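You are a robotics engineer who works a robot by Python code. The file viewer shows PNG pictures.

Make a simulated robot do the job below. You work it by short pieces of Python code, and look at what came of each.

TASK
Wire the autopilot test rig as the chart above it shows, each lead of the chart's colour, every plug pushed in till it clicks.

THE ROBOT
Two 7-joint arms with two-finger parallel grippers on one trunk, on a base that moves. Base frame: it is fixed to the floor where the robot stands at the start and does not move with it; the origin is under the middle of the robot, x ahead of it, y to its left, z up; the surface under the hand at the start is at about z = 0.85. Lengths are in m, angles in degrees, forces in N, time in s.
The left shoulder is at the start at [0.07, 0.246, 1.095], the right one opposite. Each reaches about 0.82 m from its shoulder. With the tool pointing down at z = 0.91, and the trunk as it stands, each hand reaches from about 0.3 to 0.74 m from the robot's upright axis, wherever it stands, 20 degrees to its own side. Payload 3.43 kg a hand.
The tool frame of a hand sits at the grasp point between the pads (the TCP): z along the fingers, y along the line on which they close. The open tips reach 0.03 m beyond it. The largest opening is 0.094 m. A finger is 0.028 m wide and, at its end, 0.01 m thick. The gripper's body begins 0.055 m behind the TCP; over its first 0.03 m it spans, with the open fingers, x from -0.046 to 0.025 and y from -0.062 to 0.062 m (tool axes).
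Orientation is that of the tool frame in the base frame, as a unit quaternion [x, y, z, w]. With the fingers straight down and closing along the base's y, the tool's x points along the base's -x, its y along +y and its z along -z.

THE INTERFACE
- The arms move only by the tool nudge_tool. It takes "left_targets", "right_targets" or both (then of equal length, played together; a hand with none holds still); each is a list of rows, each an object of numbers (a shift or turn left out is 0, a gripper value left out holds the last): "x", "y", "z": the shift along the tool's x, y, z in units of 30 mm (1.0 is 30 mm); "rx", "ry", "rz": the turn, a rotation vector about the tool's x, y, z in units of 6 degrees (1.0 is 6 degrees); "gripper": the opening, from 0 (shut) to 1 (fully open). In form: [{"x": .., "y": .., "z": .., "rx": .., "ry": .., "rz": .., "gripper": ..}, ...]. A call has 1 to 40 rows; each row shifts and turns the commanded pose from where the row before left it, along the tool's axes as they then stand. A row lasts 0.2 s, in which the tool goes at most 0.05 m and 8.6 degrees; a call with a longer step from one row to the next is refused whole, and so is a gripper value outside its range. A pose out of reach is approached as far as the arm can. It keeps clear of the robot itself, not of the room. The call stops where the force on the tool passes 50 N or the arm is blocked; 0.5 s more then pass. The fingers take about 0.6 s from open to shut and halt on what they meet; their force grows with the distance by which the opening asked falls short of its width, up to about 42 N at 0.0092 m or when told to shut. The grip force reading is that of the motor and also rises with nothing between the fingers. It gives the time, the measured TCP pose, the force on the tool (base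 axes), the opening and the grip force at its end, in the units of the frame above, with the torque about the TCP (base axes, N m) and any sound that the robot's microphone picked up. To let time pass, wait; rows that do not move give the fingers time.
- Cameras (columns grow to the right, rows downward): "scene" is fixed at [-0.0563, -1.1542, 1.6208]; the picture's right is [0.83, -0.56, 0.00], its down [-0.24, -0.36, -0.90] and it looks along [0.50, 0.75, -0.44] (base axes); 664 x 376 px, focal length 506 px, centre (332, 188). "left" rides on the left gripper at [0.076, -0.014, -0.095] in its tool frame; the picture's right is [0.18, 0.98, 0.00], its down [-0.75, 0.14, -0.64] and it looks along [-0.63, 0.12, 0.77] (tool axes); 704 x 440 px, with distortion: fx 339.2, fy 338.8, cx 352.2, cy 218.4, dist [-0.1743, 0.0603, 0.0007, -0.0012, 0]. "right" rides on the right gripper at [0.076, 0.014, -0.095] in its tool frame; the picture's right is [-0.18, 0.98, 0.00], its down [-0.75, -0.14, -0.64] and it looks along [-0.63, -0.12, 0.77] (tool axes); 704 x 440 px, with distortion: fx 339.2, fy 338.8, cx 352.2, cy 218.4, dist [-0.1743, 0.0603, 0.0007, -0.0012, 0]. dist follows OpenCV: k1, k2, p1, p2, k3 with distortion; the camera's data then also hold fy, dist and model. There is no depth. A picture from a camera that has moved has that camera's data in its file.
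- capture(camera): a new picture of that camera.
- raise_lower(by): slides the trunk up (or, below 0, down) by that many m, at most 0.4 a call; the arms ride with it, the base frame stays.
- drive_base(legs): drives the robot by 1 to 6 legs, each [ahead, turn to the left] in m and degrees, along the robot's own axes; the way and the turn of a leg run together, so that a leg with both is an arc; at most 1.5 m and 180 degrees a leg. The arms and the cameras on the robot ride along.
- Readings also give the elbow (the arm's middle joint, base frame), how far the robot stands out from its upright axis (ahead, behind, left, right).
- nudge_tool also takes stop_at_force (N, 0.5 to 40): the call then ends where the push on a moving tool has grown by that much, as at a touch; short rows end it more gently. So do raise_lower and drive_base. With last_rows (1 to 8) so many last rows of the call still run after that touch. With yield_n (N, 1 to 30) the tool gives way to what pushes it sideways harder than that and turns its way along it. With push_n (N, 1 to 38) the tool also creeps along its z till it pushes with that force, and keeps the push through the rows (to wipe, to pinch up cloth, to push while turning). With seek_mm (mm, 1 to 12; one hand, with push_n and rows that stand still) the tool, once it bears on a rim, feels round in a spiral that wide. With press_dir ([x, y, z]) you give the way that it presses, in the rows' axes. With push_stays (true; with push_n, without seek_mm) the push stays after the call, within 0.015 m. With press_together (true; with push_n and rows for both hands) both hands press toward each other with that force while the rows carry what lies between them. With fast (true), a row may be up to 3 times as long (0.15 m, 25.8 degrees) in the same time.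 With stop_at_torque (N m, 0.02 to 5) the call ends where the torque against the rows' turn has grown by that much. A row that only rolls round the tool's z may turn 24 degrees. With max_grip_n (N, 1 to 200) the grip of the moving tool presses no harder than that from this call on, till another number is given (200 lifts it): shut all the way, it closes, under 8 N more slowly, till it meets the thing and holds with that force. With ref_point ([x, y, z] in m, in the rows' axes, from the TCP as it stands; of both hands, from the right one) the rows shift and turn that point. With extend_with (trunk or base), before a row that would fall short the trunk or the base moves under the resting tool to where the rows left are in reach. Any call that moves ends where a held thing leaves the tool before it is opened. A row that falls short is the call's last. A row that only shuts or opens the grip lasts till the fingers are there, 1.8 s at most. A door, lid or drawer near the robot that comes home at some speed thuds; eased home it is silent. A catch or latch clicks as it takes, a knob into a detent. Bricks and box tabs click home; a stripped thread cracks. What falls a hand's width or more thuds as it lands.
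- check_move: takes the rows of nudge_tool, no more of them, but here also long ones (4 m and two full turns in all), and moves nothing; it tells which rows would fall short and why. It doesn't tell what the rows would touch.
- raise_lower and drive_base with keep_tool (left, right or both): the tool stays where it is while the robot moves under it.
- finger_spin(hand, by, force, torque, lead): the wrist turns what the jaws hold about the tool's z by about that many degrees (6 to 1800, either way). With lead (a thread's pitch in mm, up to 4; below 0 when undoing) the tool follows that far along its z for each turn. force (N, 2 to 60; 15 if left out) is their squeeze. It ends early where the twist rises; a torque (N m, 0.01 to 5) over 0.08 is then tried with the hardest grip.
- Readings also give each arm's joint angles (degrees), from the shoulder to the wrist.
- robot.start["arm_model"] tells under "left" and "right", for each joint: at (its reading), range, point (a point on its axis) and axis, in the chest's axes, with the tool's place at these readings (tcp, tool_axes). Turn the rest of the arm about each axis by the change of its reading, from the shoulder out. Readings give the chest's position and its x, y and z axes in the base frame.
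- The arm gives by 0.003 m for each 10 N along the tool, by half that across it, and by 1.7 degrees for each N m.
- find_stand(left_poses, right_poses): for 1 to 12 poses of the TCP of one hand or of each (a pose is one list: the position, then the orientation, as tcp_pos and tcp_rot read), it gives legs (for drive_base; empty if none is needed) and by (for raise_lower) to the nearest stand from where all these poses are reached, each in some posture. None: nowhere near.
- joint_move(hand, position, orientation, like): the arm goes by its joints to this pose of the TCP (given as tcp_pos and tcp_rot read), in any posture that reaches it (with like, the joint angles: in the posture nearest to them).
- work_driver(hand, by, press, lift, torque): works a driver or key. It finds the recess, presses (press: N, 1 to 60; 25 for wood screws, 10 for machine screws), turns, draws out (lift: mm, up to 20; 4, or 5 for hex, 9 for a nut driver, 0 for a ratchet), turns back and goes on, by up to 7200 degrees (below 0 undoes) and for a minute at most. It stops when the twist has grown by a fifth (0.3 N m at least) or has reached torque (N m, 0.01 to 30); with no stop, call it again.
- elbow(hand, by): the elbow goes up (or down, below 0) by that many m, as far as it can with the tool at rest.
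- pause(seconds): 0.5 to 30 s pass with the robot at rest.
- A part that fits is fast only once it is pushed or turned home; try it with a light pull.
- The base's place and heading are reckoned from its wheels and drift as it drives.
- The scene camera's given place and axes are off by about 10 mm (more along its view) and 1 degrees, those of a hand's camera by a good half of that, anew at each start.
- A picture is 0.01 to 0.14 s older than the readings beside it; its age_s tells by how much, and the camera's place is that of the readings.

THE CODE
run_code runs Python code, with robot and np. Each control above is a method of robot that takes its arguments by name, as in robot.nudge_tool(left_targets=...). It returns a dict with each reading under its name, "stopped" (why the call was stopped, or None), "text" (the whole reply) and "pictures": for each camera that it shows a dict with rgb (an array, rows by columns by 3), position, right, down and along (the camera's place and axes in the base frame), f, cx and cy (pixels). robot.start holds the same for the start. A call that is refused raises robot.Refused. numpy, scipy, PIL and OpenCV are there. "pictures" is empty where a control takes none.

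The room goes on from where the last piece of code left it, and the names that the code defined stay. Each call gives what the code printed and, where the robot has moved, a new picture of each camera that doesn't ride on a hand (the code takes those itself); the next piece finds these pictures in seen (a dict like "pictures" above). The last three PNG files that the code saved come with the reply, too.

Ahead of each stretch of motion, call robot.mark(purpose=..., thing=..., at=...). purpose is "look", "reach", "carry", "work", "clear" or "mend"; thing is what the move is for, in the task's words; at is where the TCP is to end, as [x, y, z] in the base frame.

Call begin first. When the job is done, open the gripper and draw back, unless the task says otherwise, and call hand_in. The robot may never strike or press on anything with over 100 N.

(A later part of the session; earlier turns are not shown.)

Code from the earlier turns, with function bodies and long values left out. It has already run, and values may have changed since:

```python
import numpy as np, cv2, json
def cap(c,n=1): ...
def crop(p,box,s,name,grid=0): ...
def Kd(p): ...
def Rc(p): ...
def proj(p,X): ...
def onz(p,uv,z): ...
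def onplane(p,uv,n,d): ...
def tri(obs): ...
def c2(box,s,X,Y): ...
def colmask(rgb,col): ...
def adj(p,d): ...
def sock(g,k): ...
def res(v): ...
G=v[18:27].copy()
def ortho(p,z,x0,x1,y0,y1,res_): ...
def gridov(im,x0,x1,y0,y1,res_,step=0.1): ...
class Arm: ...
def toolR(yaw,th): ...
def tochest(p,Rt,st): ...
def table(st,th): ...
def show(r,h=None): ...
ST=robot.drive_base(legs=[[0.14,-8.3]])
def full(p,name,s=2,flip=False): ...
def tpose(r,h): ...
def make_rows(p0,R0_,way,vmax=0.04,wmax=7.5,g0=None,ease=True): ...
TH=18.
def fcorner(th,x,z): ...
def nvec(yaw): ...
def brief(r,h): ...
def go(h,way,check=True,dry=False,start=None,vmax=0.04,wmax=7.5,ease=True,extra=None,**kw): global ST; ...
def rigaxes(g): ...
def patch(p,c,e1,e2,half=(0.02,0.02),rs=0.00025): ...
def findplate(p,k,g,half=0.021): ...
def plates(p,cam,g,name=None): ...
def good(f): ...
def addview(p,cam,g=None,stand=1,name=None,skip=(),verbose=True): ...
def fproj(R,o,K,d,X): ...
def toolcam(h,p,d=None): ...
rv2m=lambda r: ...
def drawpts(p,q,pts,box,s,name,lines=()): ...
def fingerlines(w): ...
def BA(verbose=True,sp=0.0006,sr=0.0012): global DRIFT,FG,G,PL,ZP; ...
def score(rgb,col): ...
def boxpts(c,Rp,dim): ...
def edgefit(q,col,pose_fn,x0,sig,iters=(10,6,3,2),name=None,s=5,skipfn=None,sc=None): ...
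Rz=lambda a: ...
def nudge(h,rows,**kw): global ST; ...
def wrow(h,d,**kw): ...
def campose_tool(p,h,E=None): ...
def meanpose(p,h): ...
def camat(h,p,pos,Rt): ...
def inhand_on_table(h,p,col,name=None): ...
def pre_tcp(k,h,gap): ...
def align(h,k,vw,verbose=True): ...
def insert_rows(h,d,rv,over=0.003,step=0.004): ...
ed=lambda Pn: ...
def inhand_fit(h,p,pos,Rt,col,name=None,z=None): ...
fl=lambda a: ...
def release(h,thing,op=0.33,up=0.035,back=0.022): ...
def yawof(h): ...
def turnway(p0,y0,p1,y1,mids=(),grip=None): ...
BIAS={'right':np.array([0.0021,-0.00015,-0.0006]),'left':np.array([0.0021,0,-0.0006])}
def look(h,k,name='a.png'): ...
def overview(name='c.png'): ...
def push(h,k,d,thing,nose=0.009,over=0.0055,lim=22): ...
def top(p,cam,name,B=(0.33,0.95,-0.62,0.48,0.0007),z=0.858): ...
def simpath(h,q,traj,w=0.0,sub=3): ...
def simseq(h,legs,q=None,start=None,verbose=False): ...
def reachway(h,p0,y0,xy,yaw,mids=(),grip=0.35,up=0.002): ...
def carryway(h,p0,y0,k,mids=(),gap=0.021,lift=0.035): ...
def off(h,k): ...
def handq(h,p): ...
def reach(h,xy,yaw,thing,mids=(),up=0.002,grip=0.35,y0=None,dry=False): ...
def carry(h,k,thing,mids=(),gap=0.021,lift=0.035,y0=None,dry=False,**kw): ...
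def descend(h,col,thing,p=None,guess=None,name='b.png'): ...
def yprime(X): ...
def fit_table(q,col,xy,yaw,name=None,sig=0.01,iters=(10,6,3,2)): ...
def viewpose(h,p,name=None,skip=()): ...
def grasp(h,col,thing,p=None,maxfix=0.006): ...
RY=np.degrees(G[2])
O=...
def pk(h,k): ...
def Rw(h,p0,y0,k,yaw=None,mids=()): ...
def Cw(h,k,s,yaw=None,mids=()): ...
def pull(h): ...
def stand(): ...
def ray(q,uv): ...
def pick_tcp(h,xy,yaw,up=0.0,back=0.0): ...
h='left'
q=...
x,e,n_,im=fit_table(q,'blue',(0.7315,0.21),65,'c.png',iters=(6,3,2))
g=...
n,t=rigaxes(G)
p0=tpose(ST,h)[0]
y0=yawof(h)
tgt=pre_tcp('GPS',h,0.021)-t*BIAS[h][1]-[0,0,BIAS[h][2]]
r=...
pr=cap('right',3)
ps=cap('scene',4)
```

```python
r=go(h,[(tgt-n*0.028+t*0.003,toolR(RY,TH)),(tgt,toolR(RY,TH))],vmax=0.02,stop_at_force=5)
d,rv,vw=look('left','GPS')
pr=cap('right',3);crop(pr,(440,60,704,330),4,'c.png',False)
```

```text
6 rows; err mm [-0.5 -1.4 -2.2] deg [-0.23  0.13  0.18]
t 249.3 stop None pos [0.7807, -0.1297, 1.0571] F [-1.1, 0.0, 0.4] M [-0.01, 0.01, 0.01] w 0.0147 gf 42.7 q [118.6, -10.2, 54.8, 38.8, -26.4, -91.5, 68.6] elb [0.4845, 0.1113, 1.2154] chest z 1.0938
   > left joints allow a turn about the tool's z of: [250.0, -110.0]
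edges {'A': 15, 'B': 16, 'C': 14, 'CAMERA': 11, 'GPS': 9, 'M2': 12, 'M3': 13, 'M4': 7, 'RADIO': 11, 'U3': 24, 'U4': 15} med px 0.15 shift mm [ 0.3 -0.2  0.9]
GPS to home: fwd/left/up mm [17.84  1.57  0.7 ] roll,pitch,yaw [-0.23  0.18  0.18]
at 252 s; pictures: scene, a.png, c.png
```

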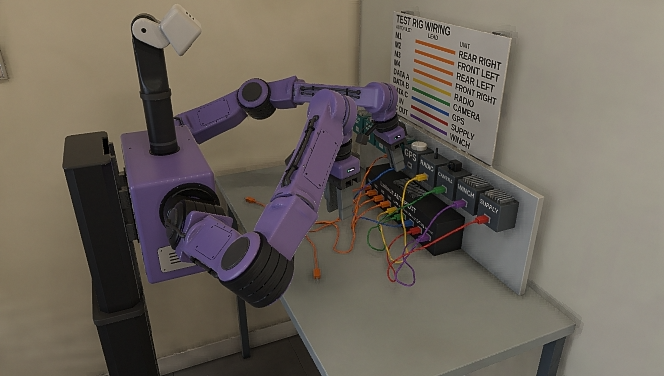

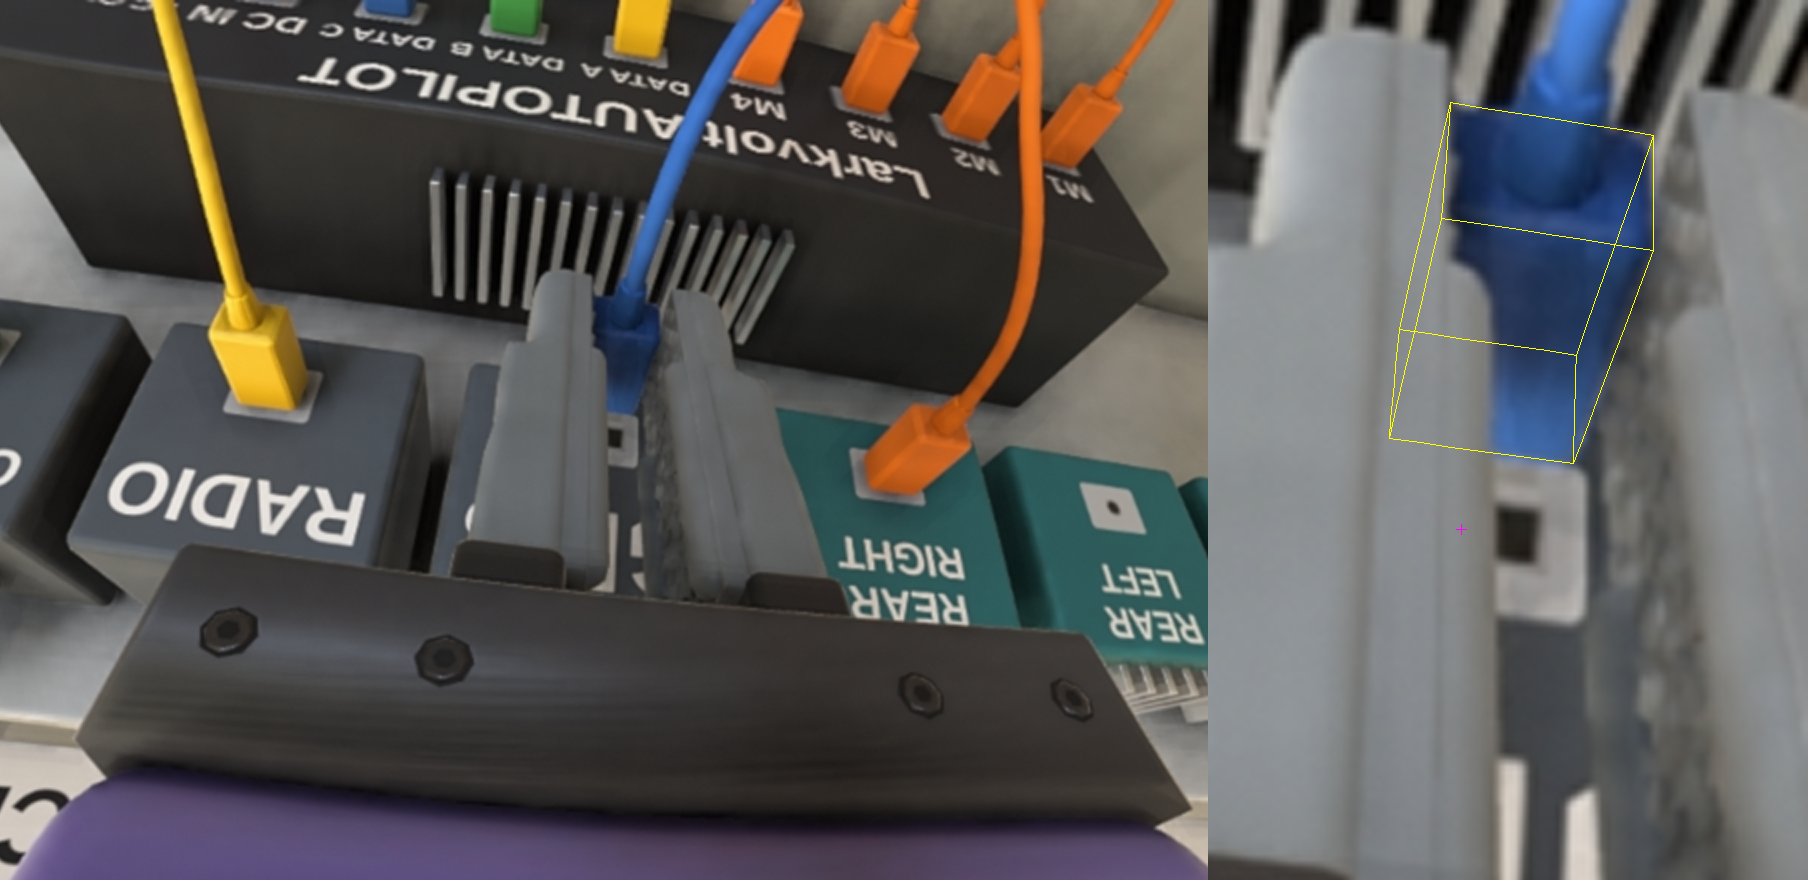

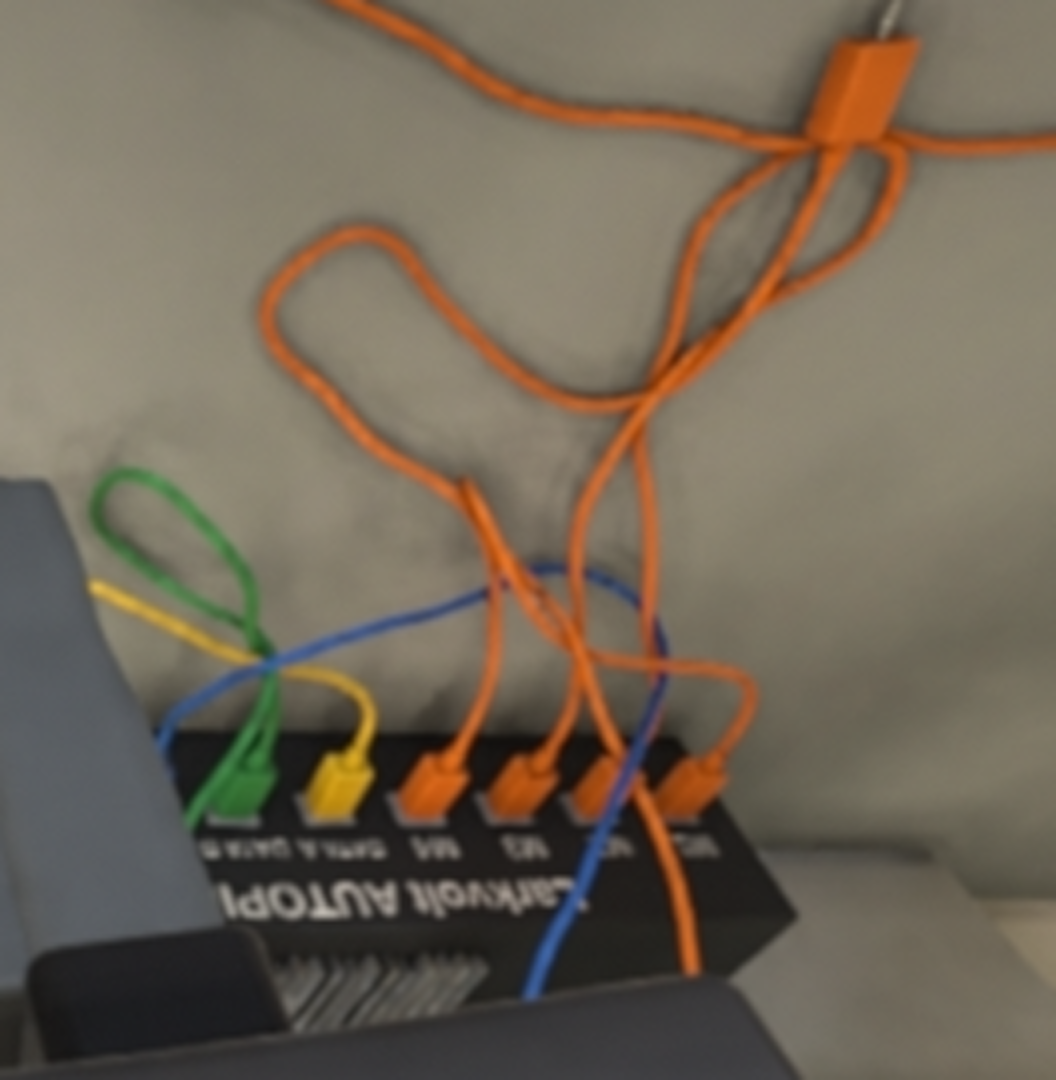

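```python
tx=robot.check_move(left_targets=[wrow(h,n*(d[0]+0.007)/2+t*d[1]+np.array([0,0,d[2]])),wrow(h,n*(d[0]+0.007)/2)])['text'];print(tx)
if 'every row is in reach' in tx:
    s=push('left','GPS',d,'blue lead into GPS',nose=0.009)
    print(s); d2,rv,vw=look('left','GPS')
```

```text
every row is in reach
t 254.8 stop None pos [0.7995, -0.1313, 1.0584] F [-10.4, 2.1, 0.6] M [0.07, 0.33, 0.03] w 0.0147 gf 41.6 q [108.9, -20.4, 55.3, 12.4, -23.5, -101.7, 61.7] elb [0.4792, 0.0658, 1.1659] chest z 1.095
   > left joints allow a turn about the tool's z of: [0.0, 0.0]
   > heard: snap
moved mm [18.8  1.1  1.3] wanted [17.8  1.6  0.7]
t 255.7 stop None pos [0.7993, -0.1312, 1.0582] F [-2.9, 0.1, 0.3] M [-0.01, 0.07, -0.01] w 0.0147 gf 42.1 q [112.9, -15.9, 54.6, 23.2, -24.4, -97.0, 63.8] elb [0.4852, 0.0871, 1.1834] chest z 1.0943
   > left joints allow a turn about the tool's z of: [240.0, -110.0]
pull N -2.9 gave mm 0.2
True
edges {'A': 9, 'CAMERA': 7, 'M2': 11, 'M3': 9, 'M4': 7, 'RADIO': 11, 'U3': 24, 'U4': 15} med px 0.16 shift mm [-0.1  0.4  0.7]
GPS to home: fwd/left/up mm [0.12 0.14 0.52] roll,pitch,yaw [-0.11  0.29 -0.24]
at 256 s; pictures: scene, a.png
```

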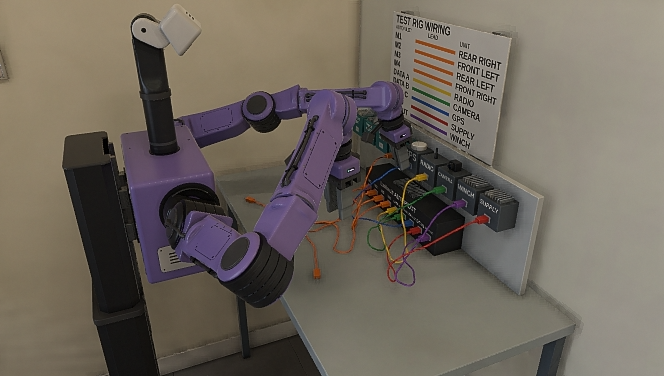

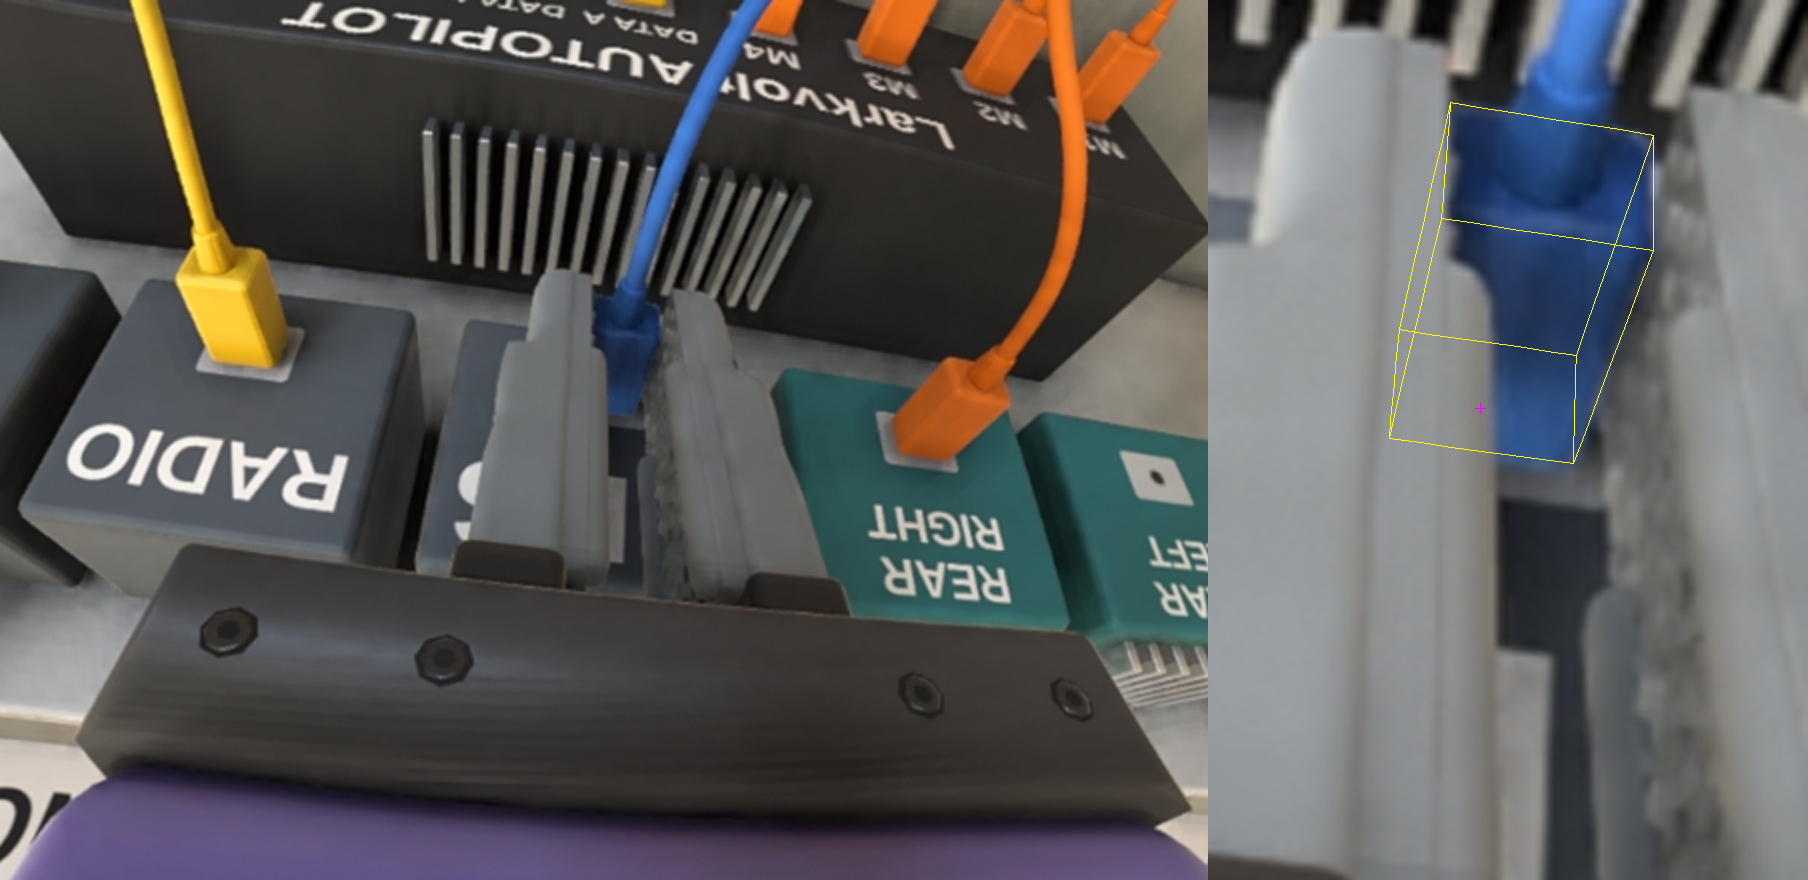

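```python
Fp,gave=pull('left')
ps=cap('scene',5);top(ps,'scene','b.png',B=(0.38,0.62,0.05,0.35,0.0003))
```

```text
t 256.6 stop None pos [0.799, -0.1312, 1.0579] F [5.8, -2.9, 0.4] M [-0.05, -0.18, -0.06] w 0.0147 gf 42.0 q [114.5, -14.3, 54.3, 27.5, -25.1, -94.7, 64.6] elb [0.4816, 0.0939, 1.1962] chest z 1.0952
   > left joints allow a turn about the tool's z of: [240.0, -110.0]
pull N 6.2 gave mm 0.3
at 257 s; pictures: scene, b.png
```

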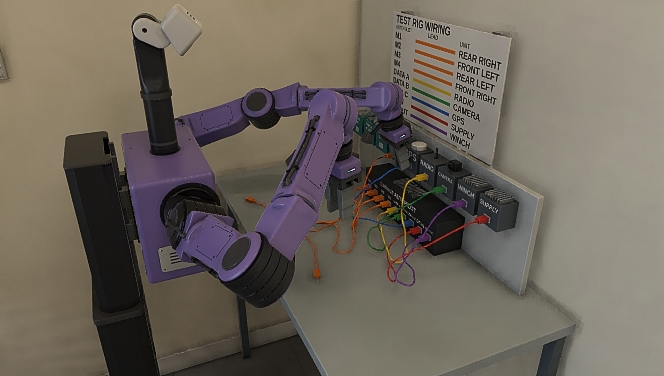

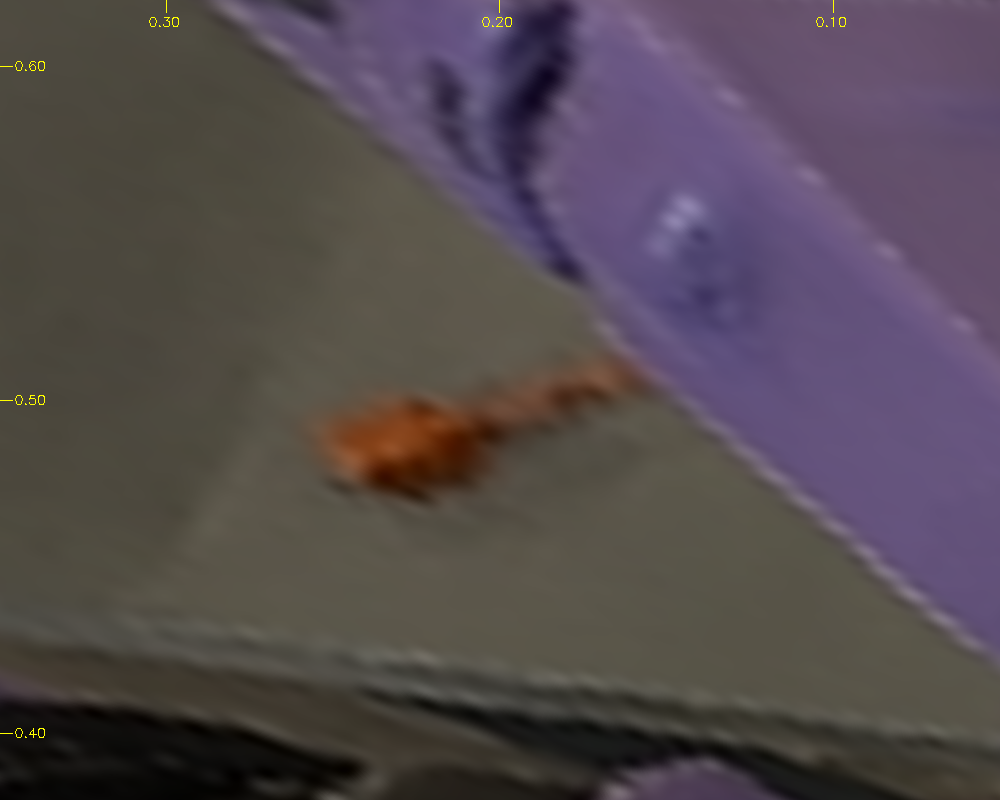

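```python
O['o3a']=(0.483,0.224,112);O['o2b']=(0.517,-0.015,-172)
pG=tpose(ST,h)[0]+[-0.025,0.003,0.03]
for DZ in(0.05,0.08,0.11):
  for yw in(112,104):
    print('DZ',DZ,yw)
    simseq(h,[Rw(h,pG+[0,0,DZ],-8,'o3a',yw,[(0.62,0.06,1.06+DZ/2)]),Cw(h,'o3a','U1',yw,[(0.60,0.26,0.94),(0.72,0.235,1.02)])])
DZ=0
```

```text
DZ 0.05 112
o3a      19 end [151.   2.   6. 137. -30. -36. 172.] err 0.2 margin [  0.  15.  96.   5. 134.  81.   0.] elbow y max 0.294 z min 0.115
U1       18 end [131.  34.  38.  73. -37. -72.  41.] err 0.2 margin [ 11.  27. 109.   5. 113.  92.   2.] elbow y max 0.415 z min 0.144
DZ 0.05 104
o3a      17 end [151.   3.   8. 139. -38. -36. 172.] err 0.2 margin [  0.  16.  96.   3. 126.  81.   0.] elbow y max 0.308 z min 0.117
U1       17 end [130.  35.  38.  73. -38. -72.  42.] err 0.2 margin [ 10.  28. 109.   4. 109.  92.   2.] elbow y max 0.419 z min 0.143
DZ 0.08 112
o3a      19 end [145.  -5.   5. 135. -26. -27. 166.] err 0.2 margin [  1.  15.  98.   6. 132.  85.   6.] elbow y max 0.274 z min 0.108
U1       18 end [130.  34.  34.  75. -38. -66.  40.] err 0.2 margin [ 17.  19. 113.   7. 113.  98.   7.] elbow y max 0.407 z min 0.141
DZ 0.08 104
o3a      17 end [145.  -7.   5. 137. -32. -25. 164.] err 0.2 margin [  1.  16.  98.   4. 132.  85.   8.] elbow y max 0.281 z min 0.111
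U1       17 end [130.  33.  34.  75. -38. -66.  40.] err 0.2 margin [ 16.  19. 113.   5. 110.  98.  10.] elbow y max 0.407 z min 0.141
DZ 0.11 112
o3a      19 end [138.  -9.   3. 133. -27. -22. 165.] err 0.2 margin [  4.  14.  99.   7. 130.  89.   7.] elbow y max 0.268 z min 0.099
U1       18 end [127.  33.  33.  76. -40. -62.  39.] err 0.2 margin [ 22.  16. 114.   8. 111. 102.   8.] elbow y max 0.404 z min 0.132
DZ 0.11 104
o3a      17 end [138. -11.   4. 134. -33. -19. 164.] err 0.2 margin [  4.  12.  99.   5. 130.  89.   8.] elbow y max 0.274 z min 0.102
U1       17 end [127.  33.  33.  76. -40. -62.  39.] err 0.2 margin [ 22.  14. 114.   7. 108. 102.   9.] elbow y max 0.405 z min 0.132
at 257 s; pictures: none, as the robot has not moved
```

```python
release('left','blue lead at GPS',up=0.022,back=0.025)
robot.mark(purpose='reach',thing='free end of the M2 lead',at=fl(pick_tcp(h,O['o3a'][:2],110,0.04,0.003)))
ST=robot.raise_lower(by=0.08);brief(ST,h)
r=reach('left',O['o3a'][:2],110,'free end of the M2 lead',mids=[(0.60,0.07,1.07)],up=0.035,grip=0.37)
if r:
    print(ST['stands out'])
    p=cap(h,4);full(p,'a.png')
    q=top(p,h,'b.png',B=(0.38,0.66,0.12,0.40,0.0003))
```

```text
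t 259.2 stop None pos [0.7722, -0.1265, 1.0805] F [0.4, 0.7, -0.3] M [0.01, -0.02, -0.01] w 0.0304 gf 0.0 q [121.9, -9.2, 54.7, 40.7, -23.5, -93.3, 69.0] elb [0.478, 0.1188, 1.2326] chest z 1.0953
   > left joints allow a turn about the tool's z of: [250.0, -110.0]
t 260.8 stop None pos [0.7722, -0.1261, 1.1602] F [0.9, 0.2, -0.1] M [-0.01, -0.01, 0.01] w 0.0304 gf 0.1 q [121.5, -9.1, 55.2, 40.8, -24.2, -93.3, 69.2] elb [0.4811, 0.1195, 1.3101] chest z 1.1761
17 rows; err mm [-1.5 -1.3 -0.4] deg [ 0.34 -0.    0.19]
t 264.7 stop None pos [0.4873, 0.2067, 0.9196] F [-0.9, 0.1, 0.0] M [0.01, 0.01, 0.01] w 0.0348 gf 0.0 q [152.8, -8.4, 5.5, 137.5, -13.9, -31.4, 155.1] elb [0.3903, 0.1569, 1.4177] chest z 1.1754
   > left joints allow a turn about the tool's z of: [360.0, -30.0]
[0.404, 0.272, 0.309, 0.596]
at 265 s; pictures: scene, a.png, b.png
```

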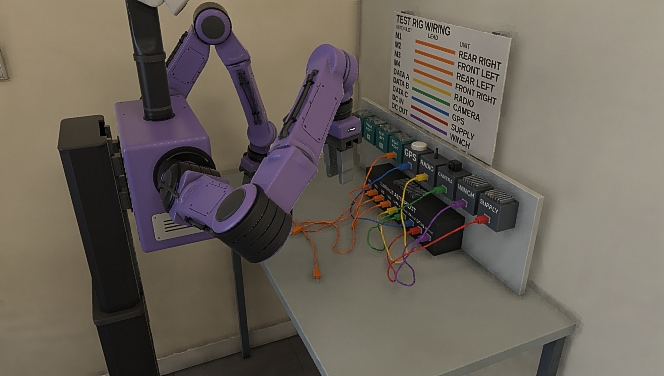

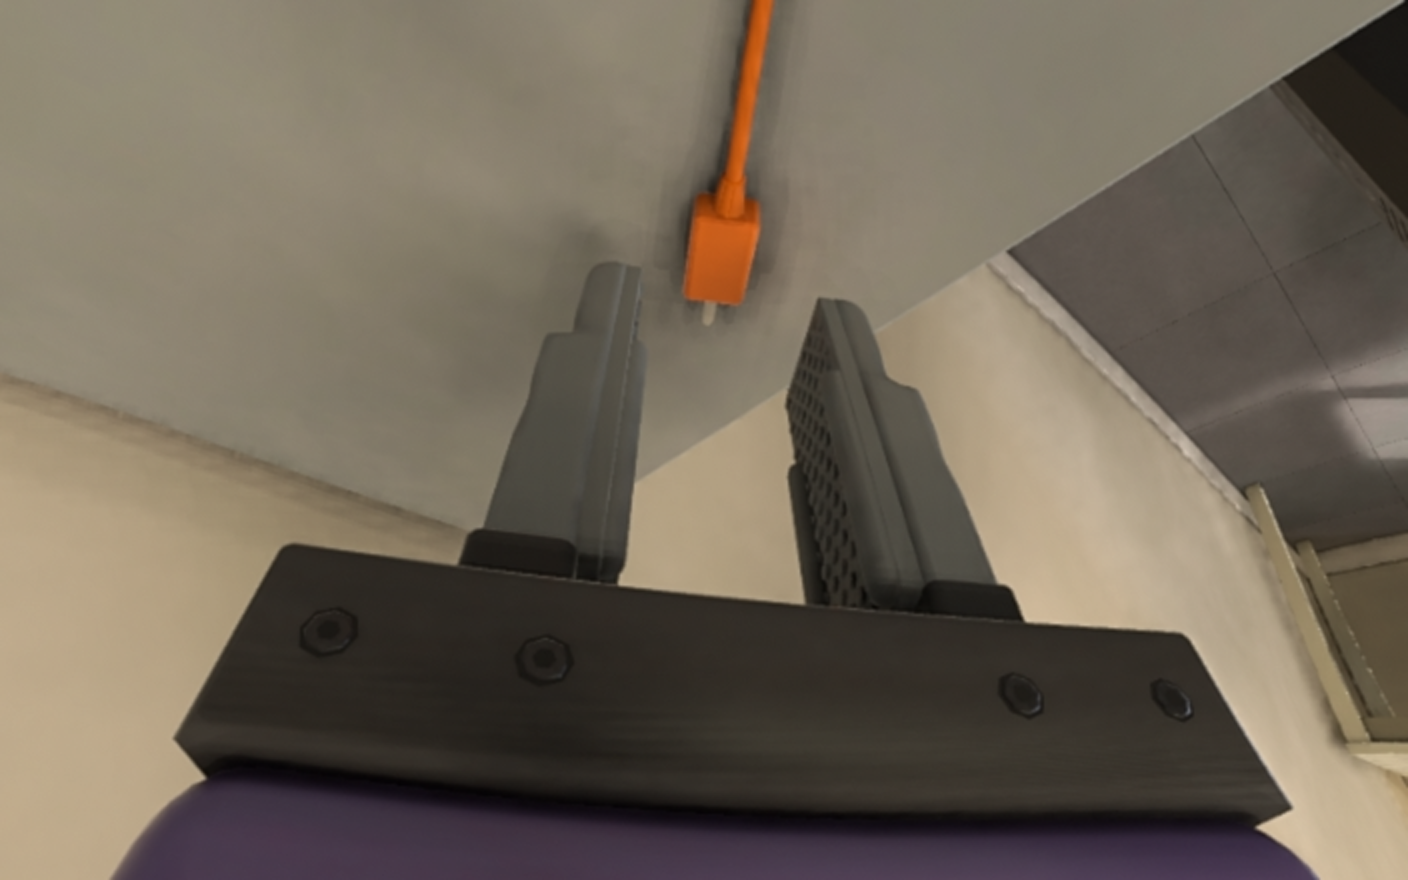

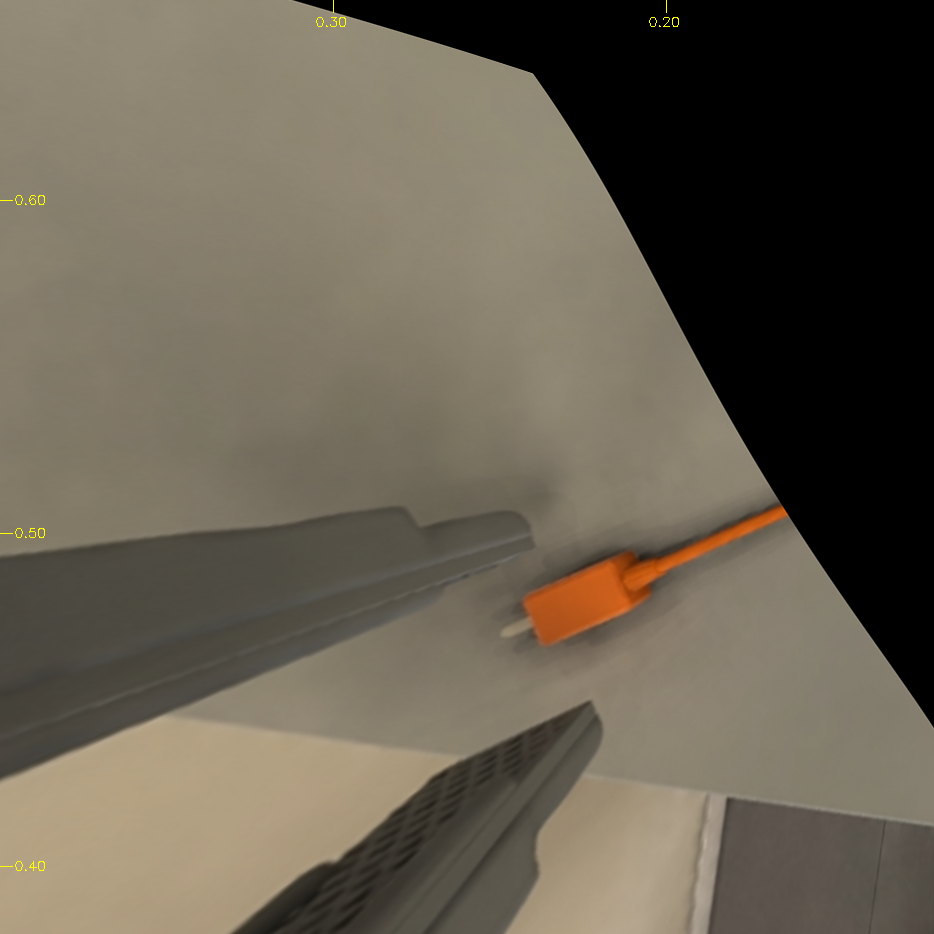

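```python
r=descend('left','orange','free end of the M2 lead',p=p)
if r: g=grasp('left','orange','free end of the M2 lead')
if r and g is not None:
    full(g,'a.png');pr=cap('right',3);top(pr,'right','c.png',B=(0.40,0.80,-0.3,0.25,0.0004))
```

```text
plug [  0.4819   0.2213 113.2967] 0.21 43
4 rows; err mm [ 1.4 -0.2  0.8] deg [ 0.15 -0.19 -0.04]
t 265.9 stop None pos [0.4889, 0.2083, 0.8861] F [0.2, 0.0, 0.4] M [-0.01, 0.0, 0.01] w 0.0348 gf 0.1 q [144.8, -10.6, 3.6, 134.9, -13.7, -25.3, 155.7] elb [0.4194, 0.1448, 1.392] chest z 1.1754
   > left joints allow a turn about the tool's z of: [360.0, -30.0]
plug [  0.4834   0.221  112.9956] res 0.21 49 fix mm [ 0.3 -0.8 -1.2] dyaw -0.3
t 267.1 stop None pos [0.4888, 0.2068, 0.885] F [-0.1, 0.3, 1.9] M [0.0, 0.04, -0.01] w 0.0144 gf 42.0 q [144.4, -10.7, 3.6, 134.6, -13.6, -25.2, 155.7] elb [0.4221, 0.1412, 1.3883] chest z 1.1754
   > left joints allow a turn about the tool's z of: [360.0, -30.0]
in hand (fwd,left,up) mm [ 14.8   0.6 -25.7] rot [0.21 0.08 0.19] L,W [27.  12.2] res 0.14 31
at 267 s; pictures: scene, b.png, a.png, c.png
```

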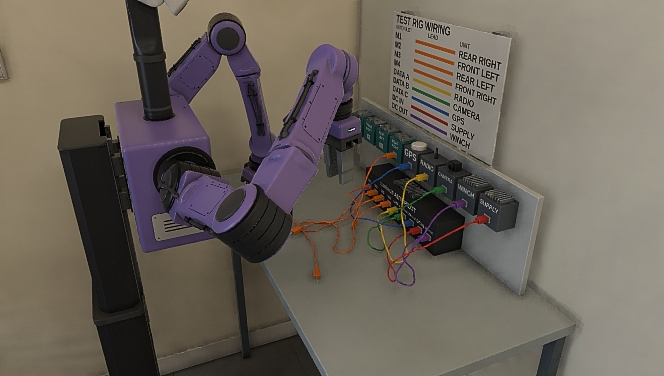

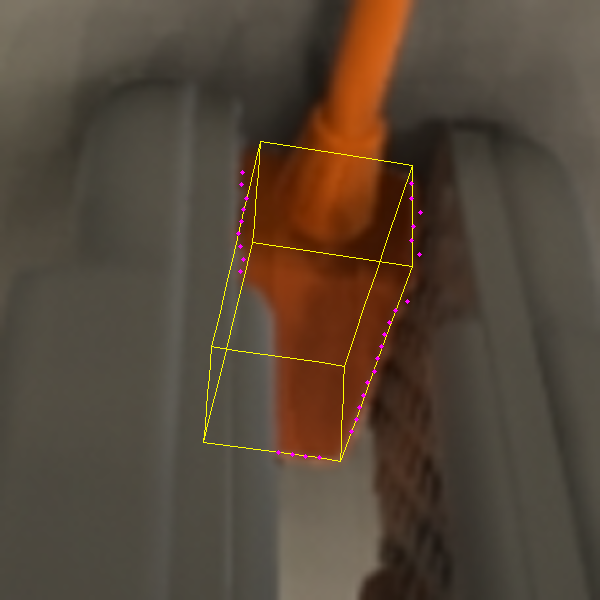

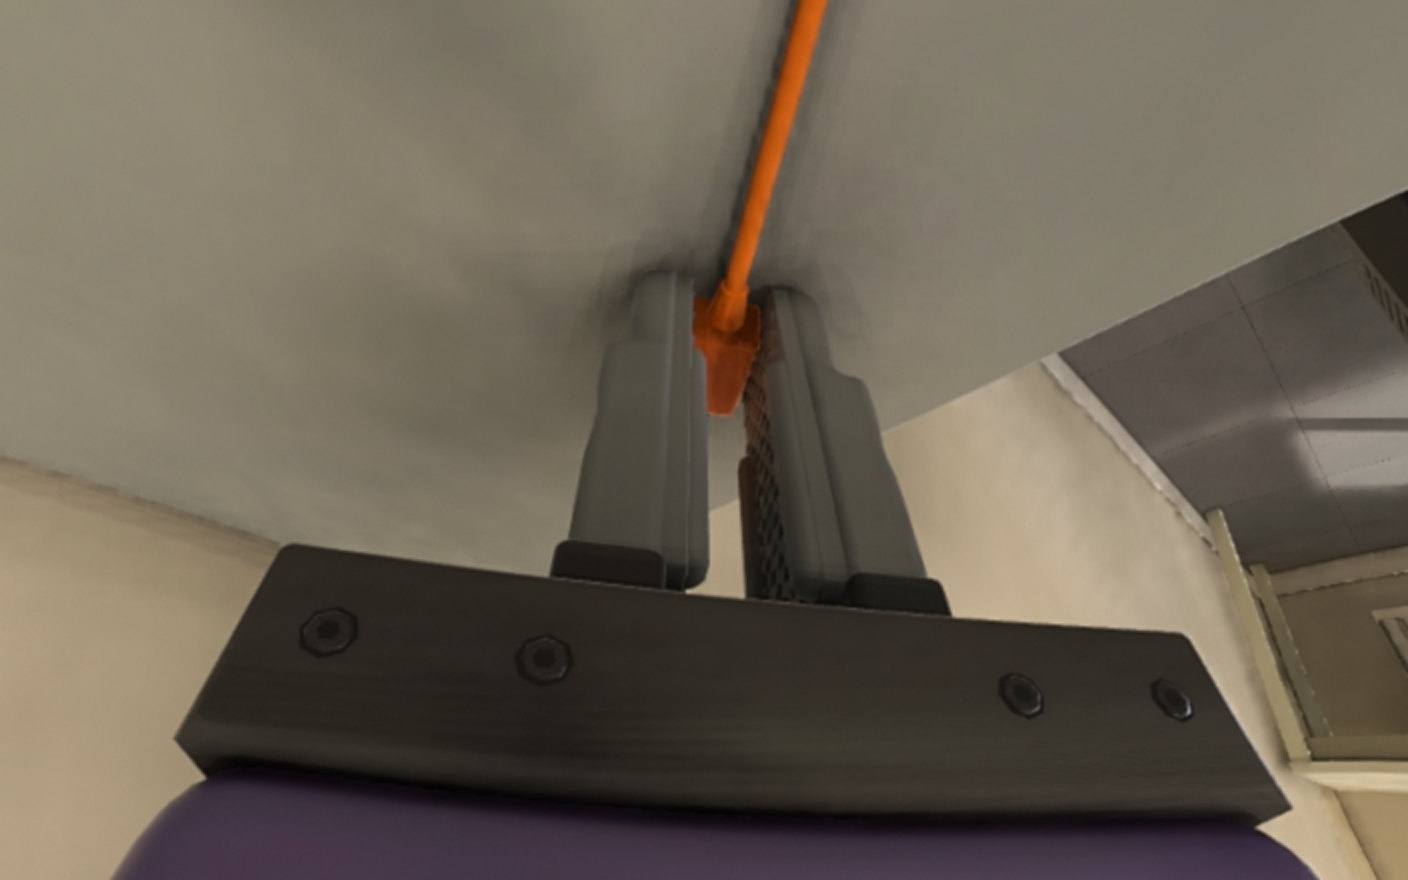

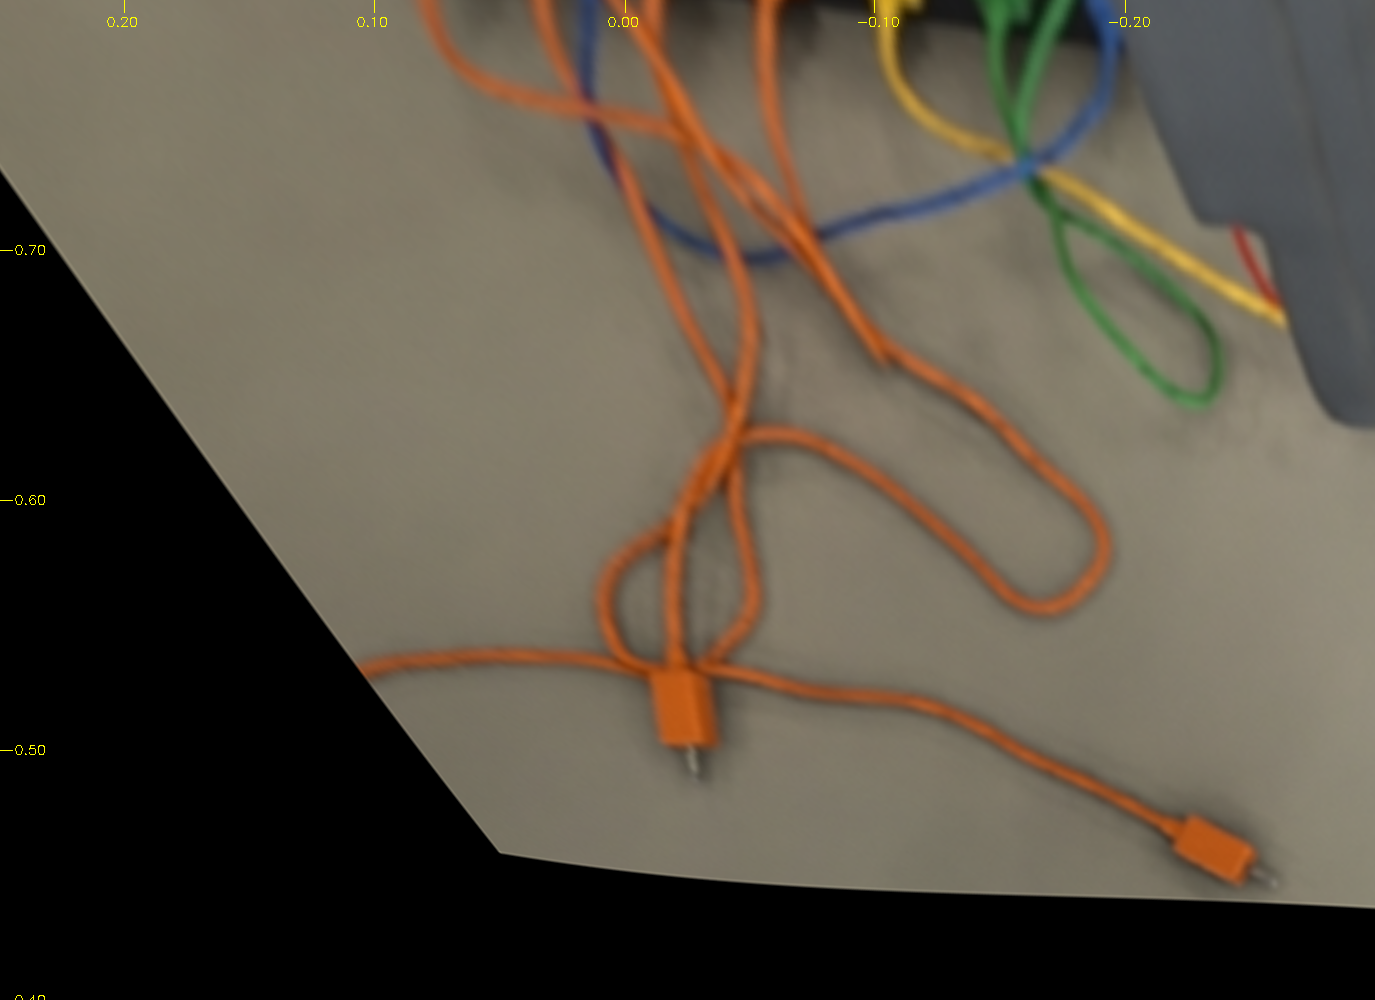

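```python
r=carry('left','U1','M2 lead to FRONT LEFT',mids=[(0.60,0.25,0.932),(0.72,0.235,1.005)],gap=0.025,vmax=0.022,lift=0.028)
if r:
    print(ST['stands out'])
    d,rv,vw=look('left','U1')
    pr=cap('right',3);top(pr,'right','c.png',B=(0.40,0.80,-0.3,0.25,0.0004))
    ps=cap('scene',4);crop(ps,(260,100,480,290),5,'b.png',False)
```

```text
20 rows; err mm [-0.4  2.8 -0.7] deg [-0.22 -0.1   0.07]
t 271.6 stop None pos [0.8244, 0.2073, 1.0587] F [-0.4, 1.2, 0.1] M [-0.01, -0.01, -0.01] w 0.0144 gf 42.0 q [132.6, 31.9, 29.2, 76.7, -34.4, -63.0, 37.2] elb [0.4677, 0.3365, 1.3274] chest z 1.1751
   > left joints allow a turn about the tool's z of: [220.0, -180.0]
[0.673, 0.272, 0.462, 0.596]
edges {'U1': 7, 'U2': 24, 'U3': 23} med px 0.1 shift mm [ 1.  -1.   0.7]
U1 to home: fwd/left/up mm [21.24 -1.25  0.22] roll,pitch,yaw [-0.24 -0.12  0.05]
at 272 s; pictures: scene, a.png, c.png, b.png
```

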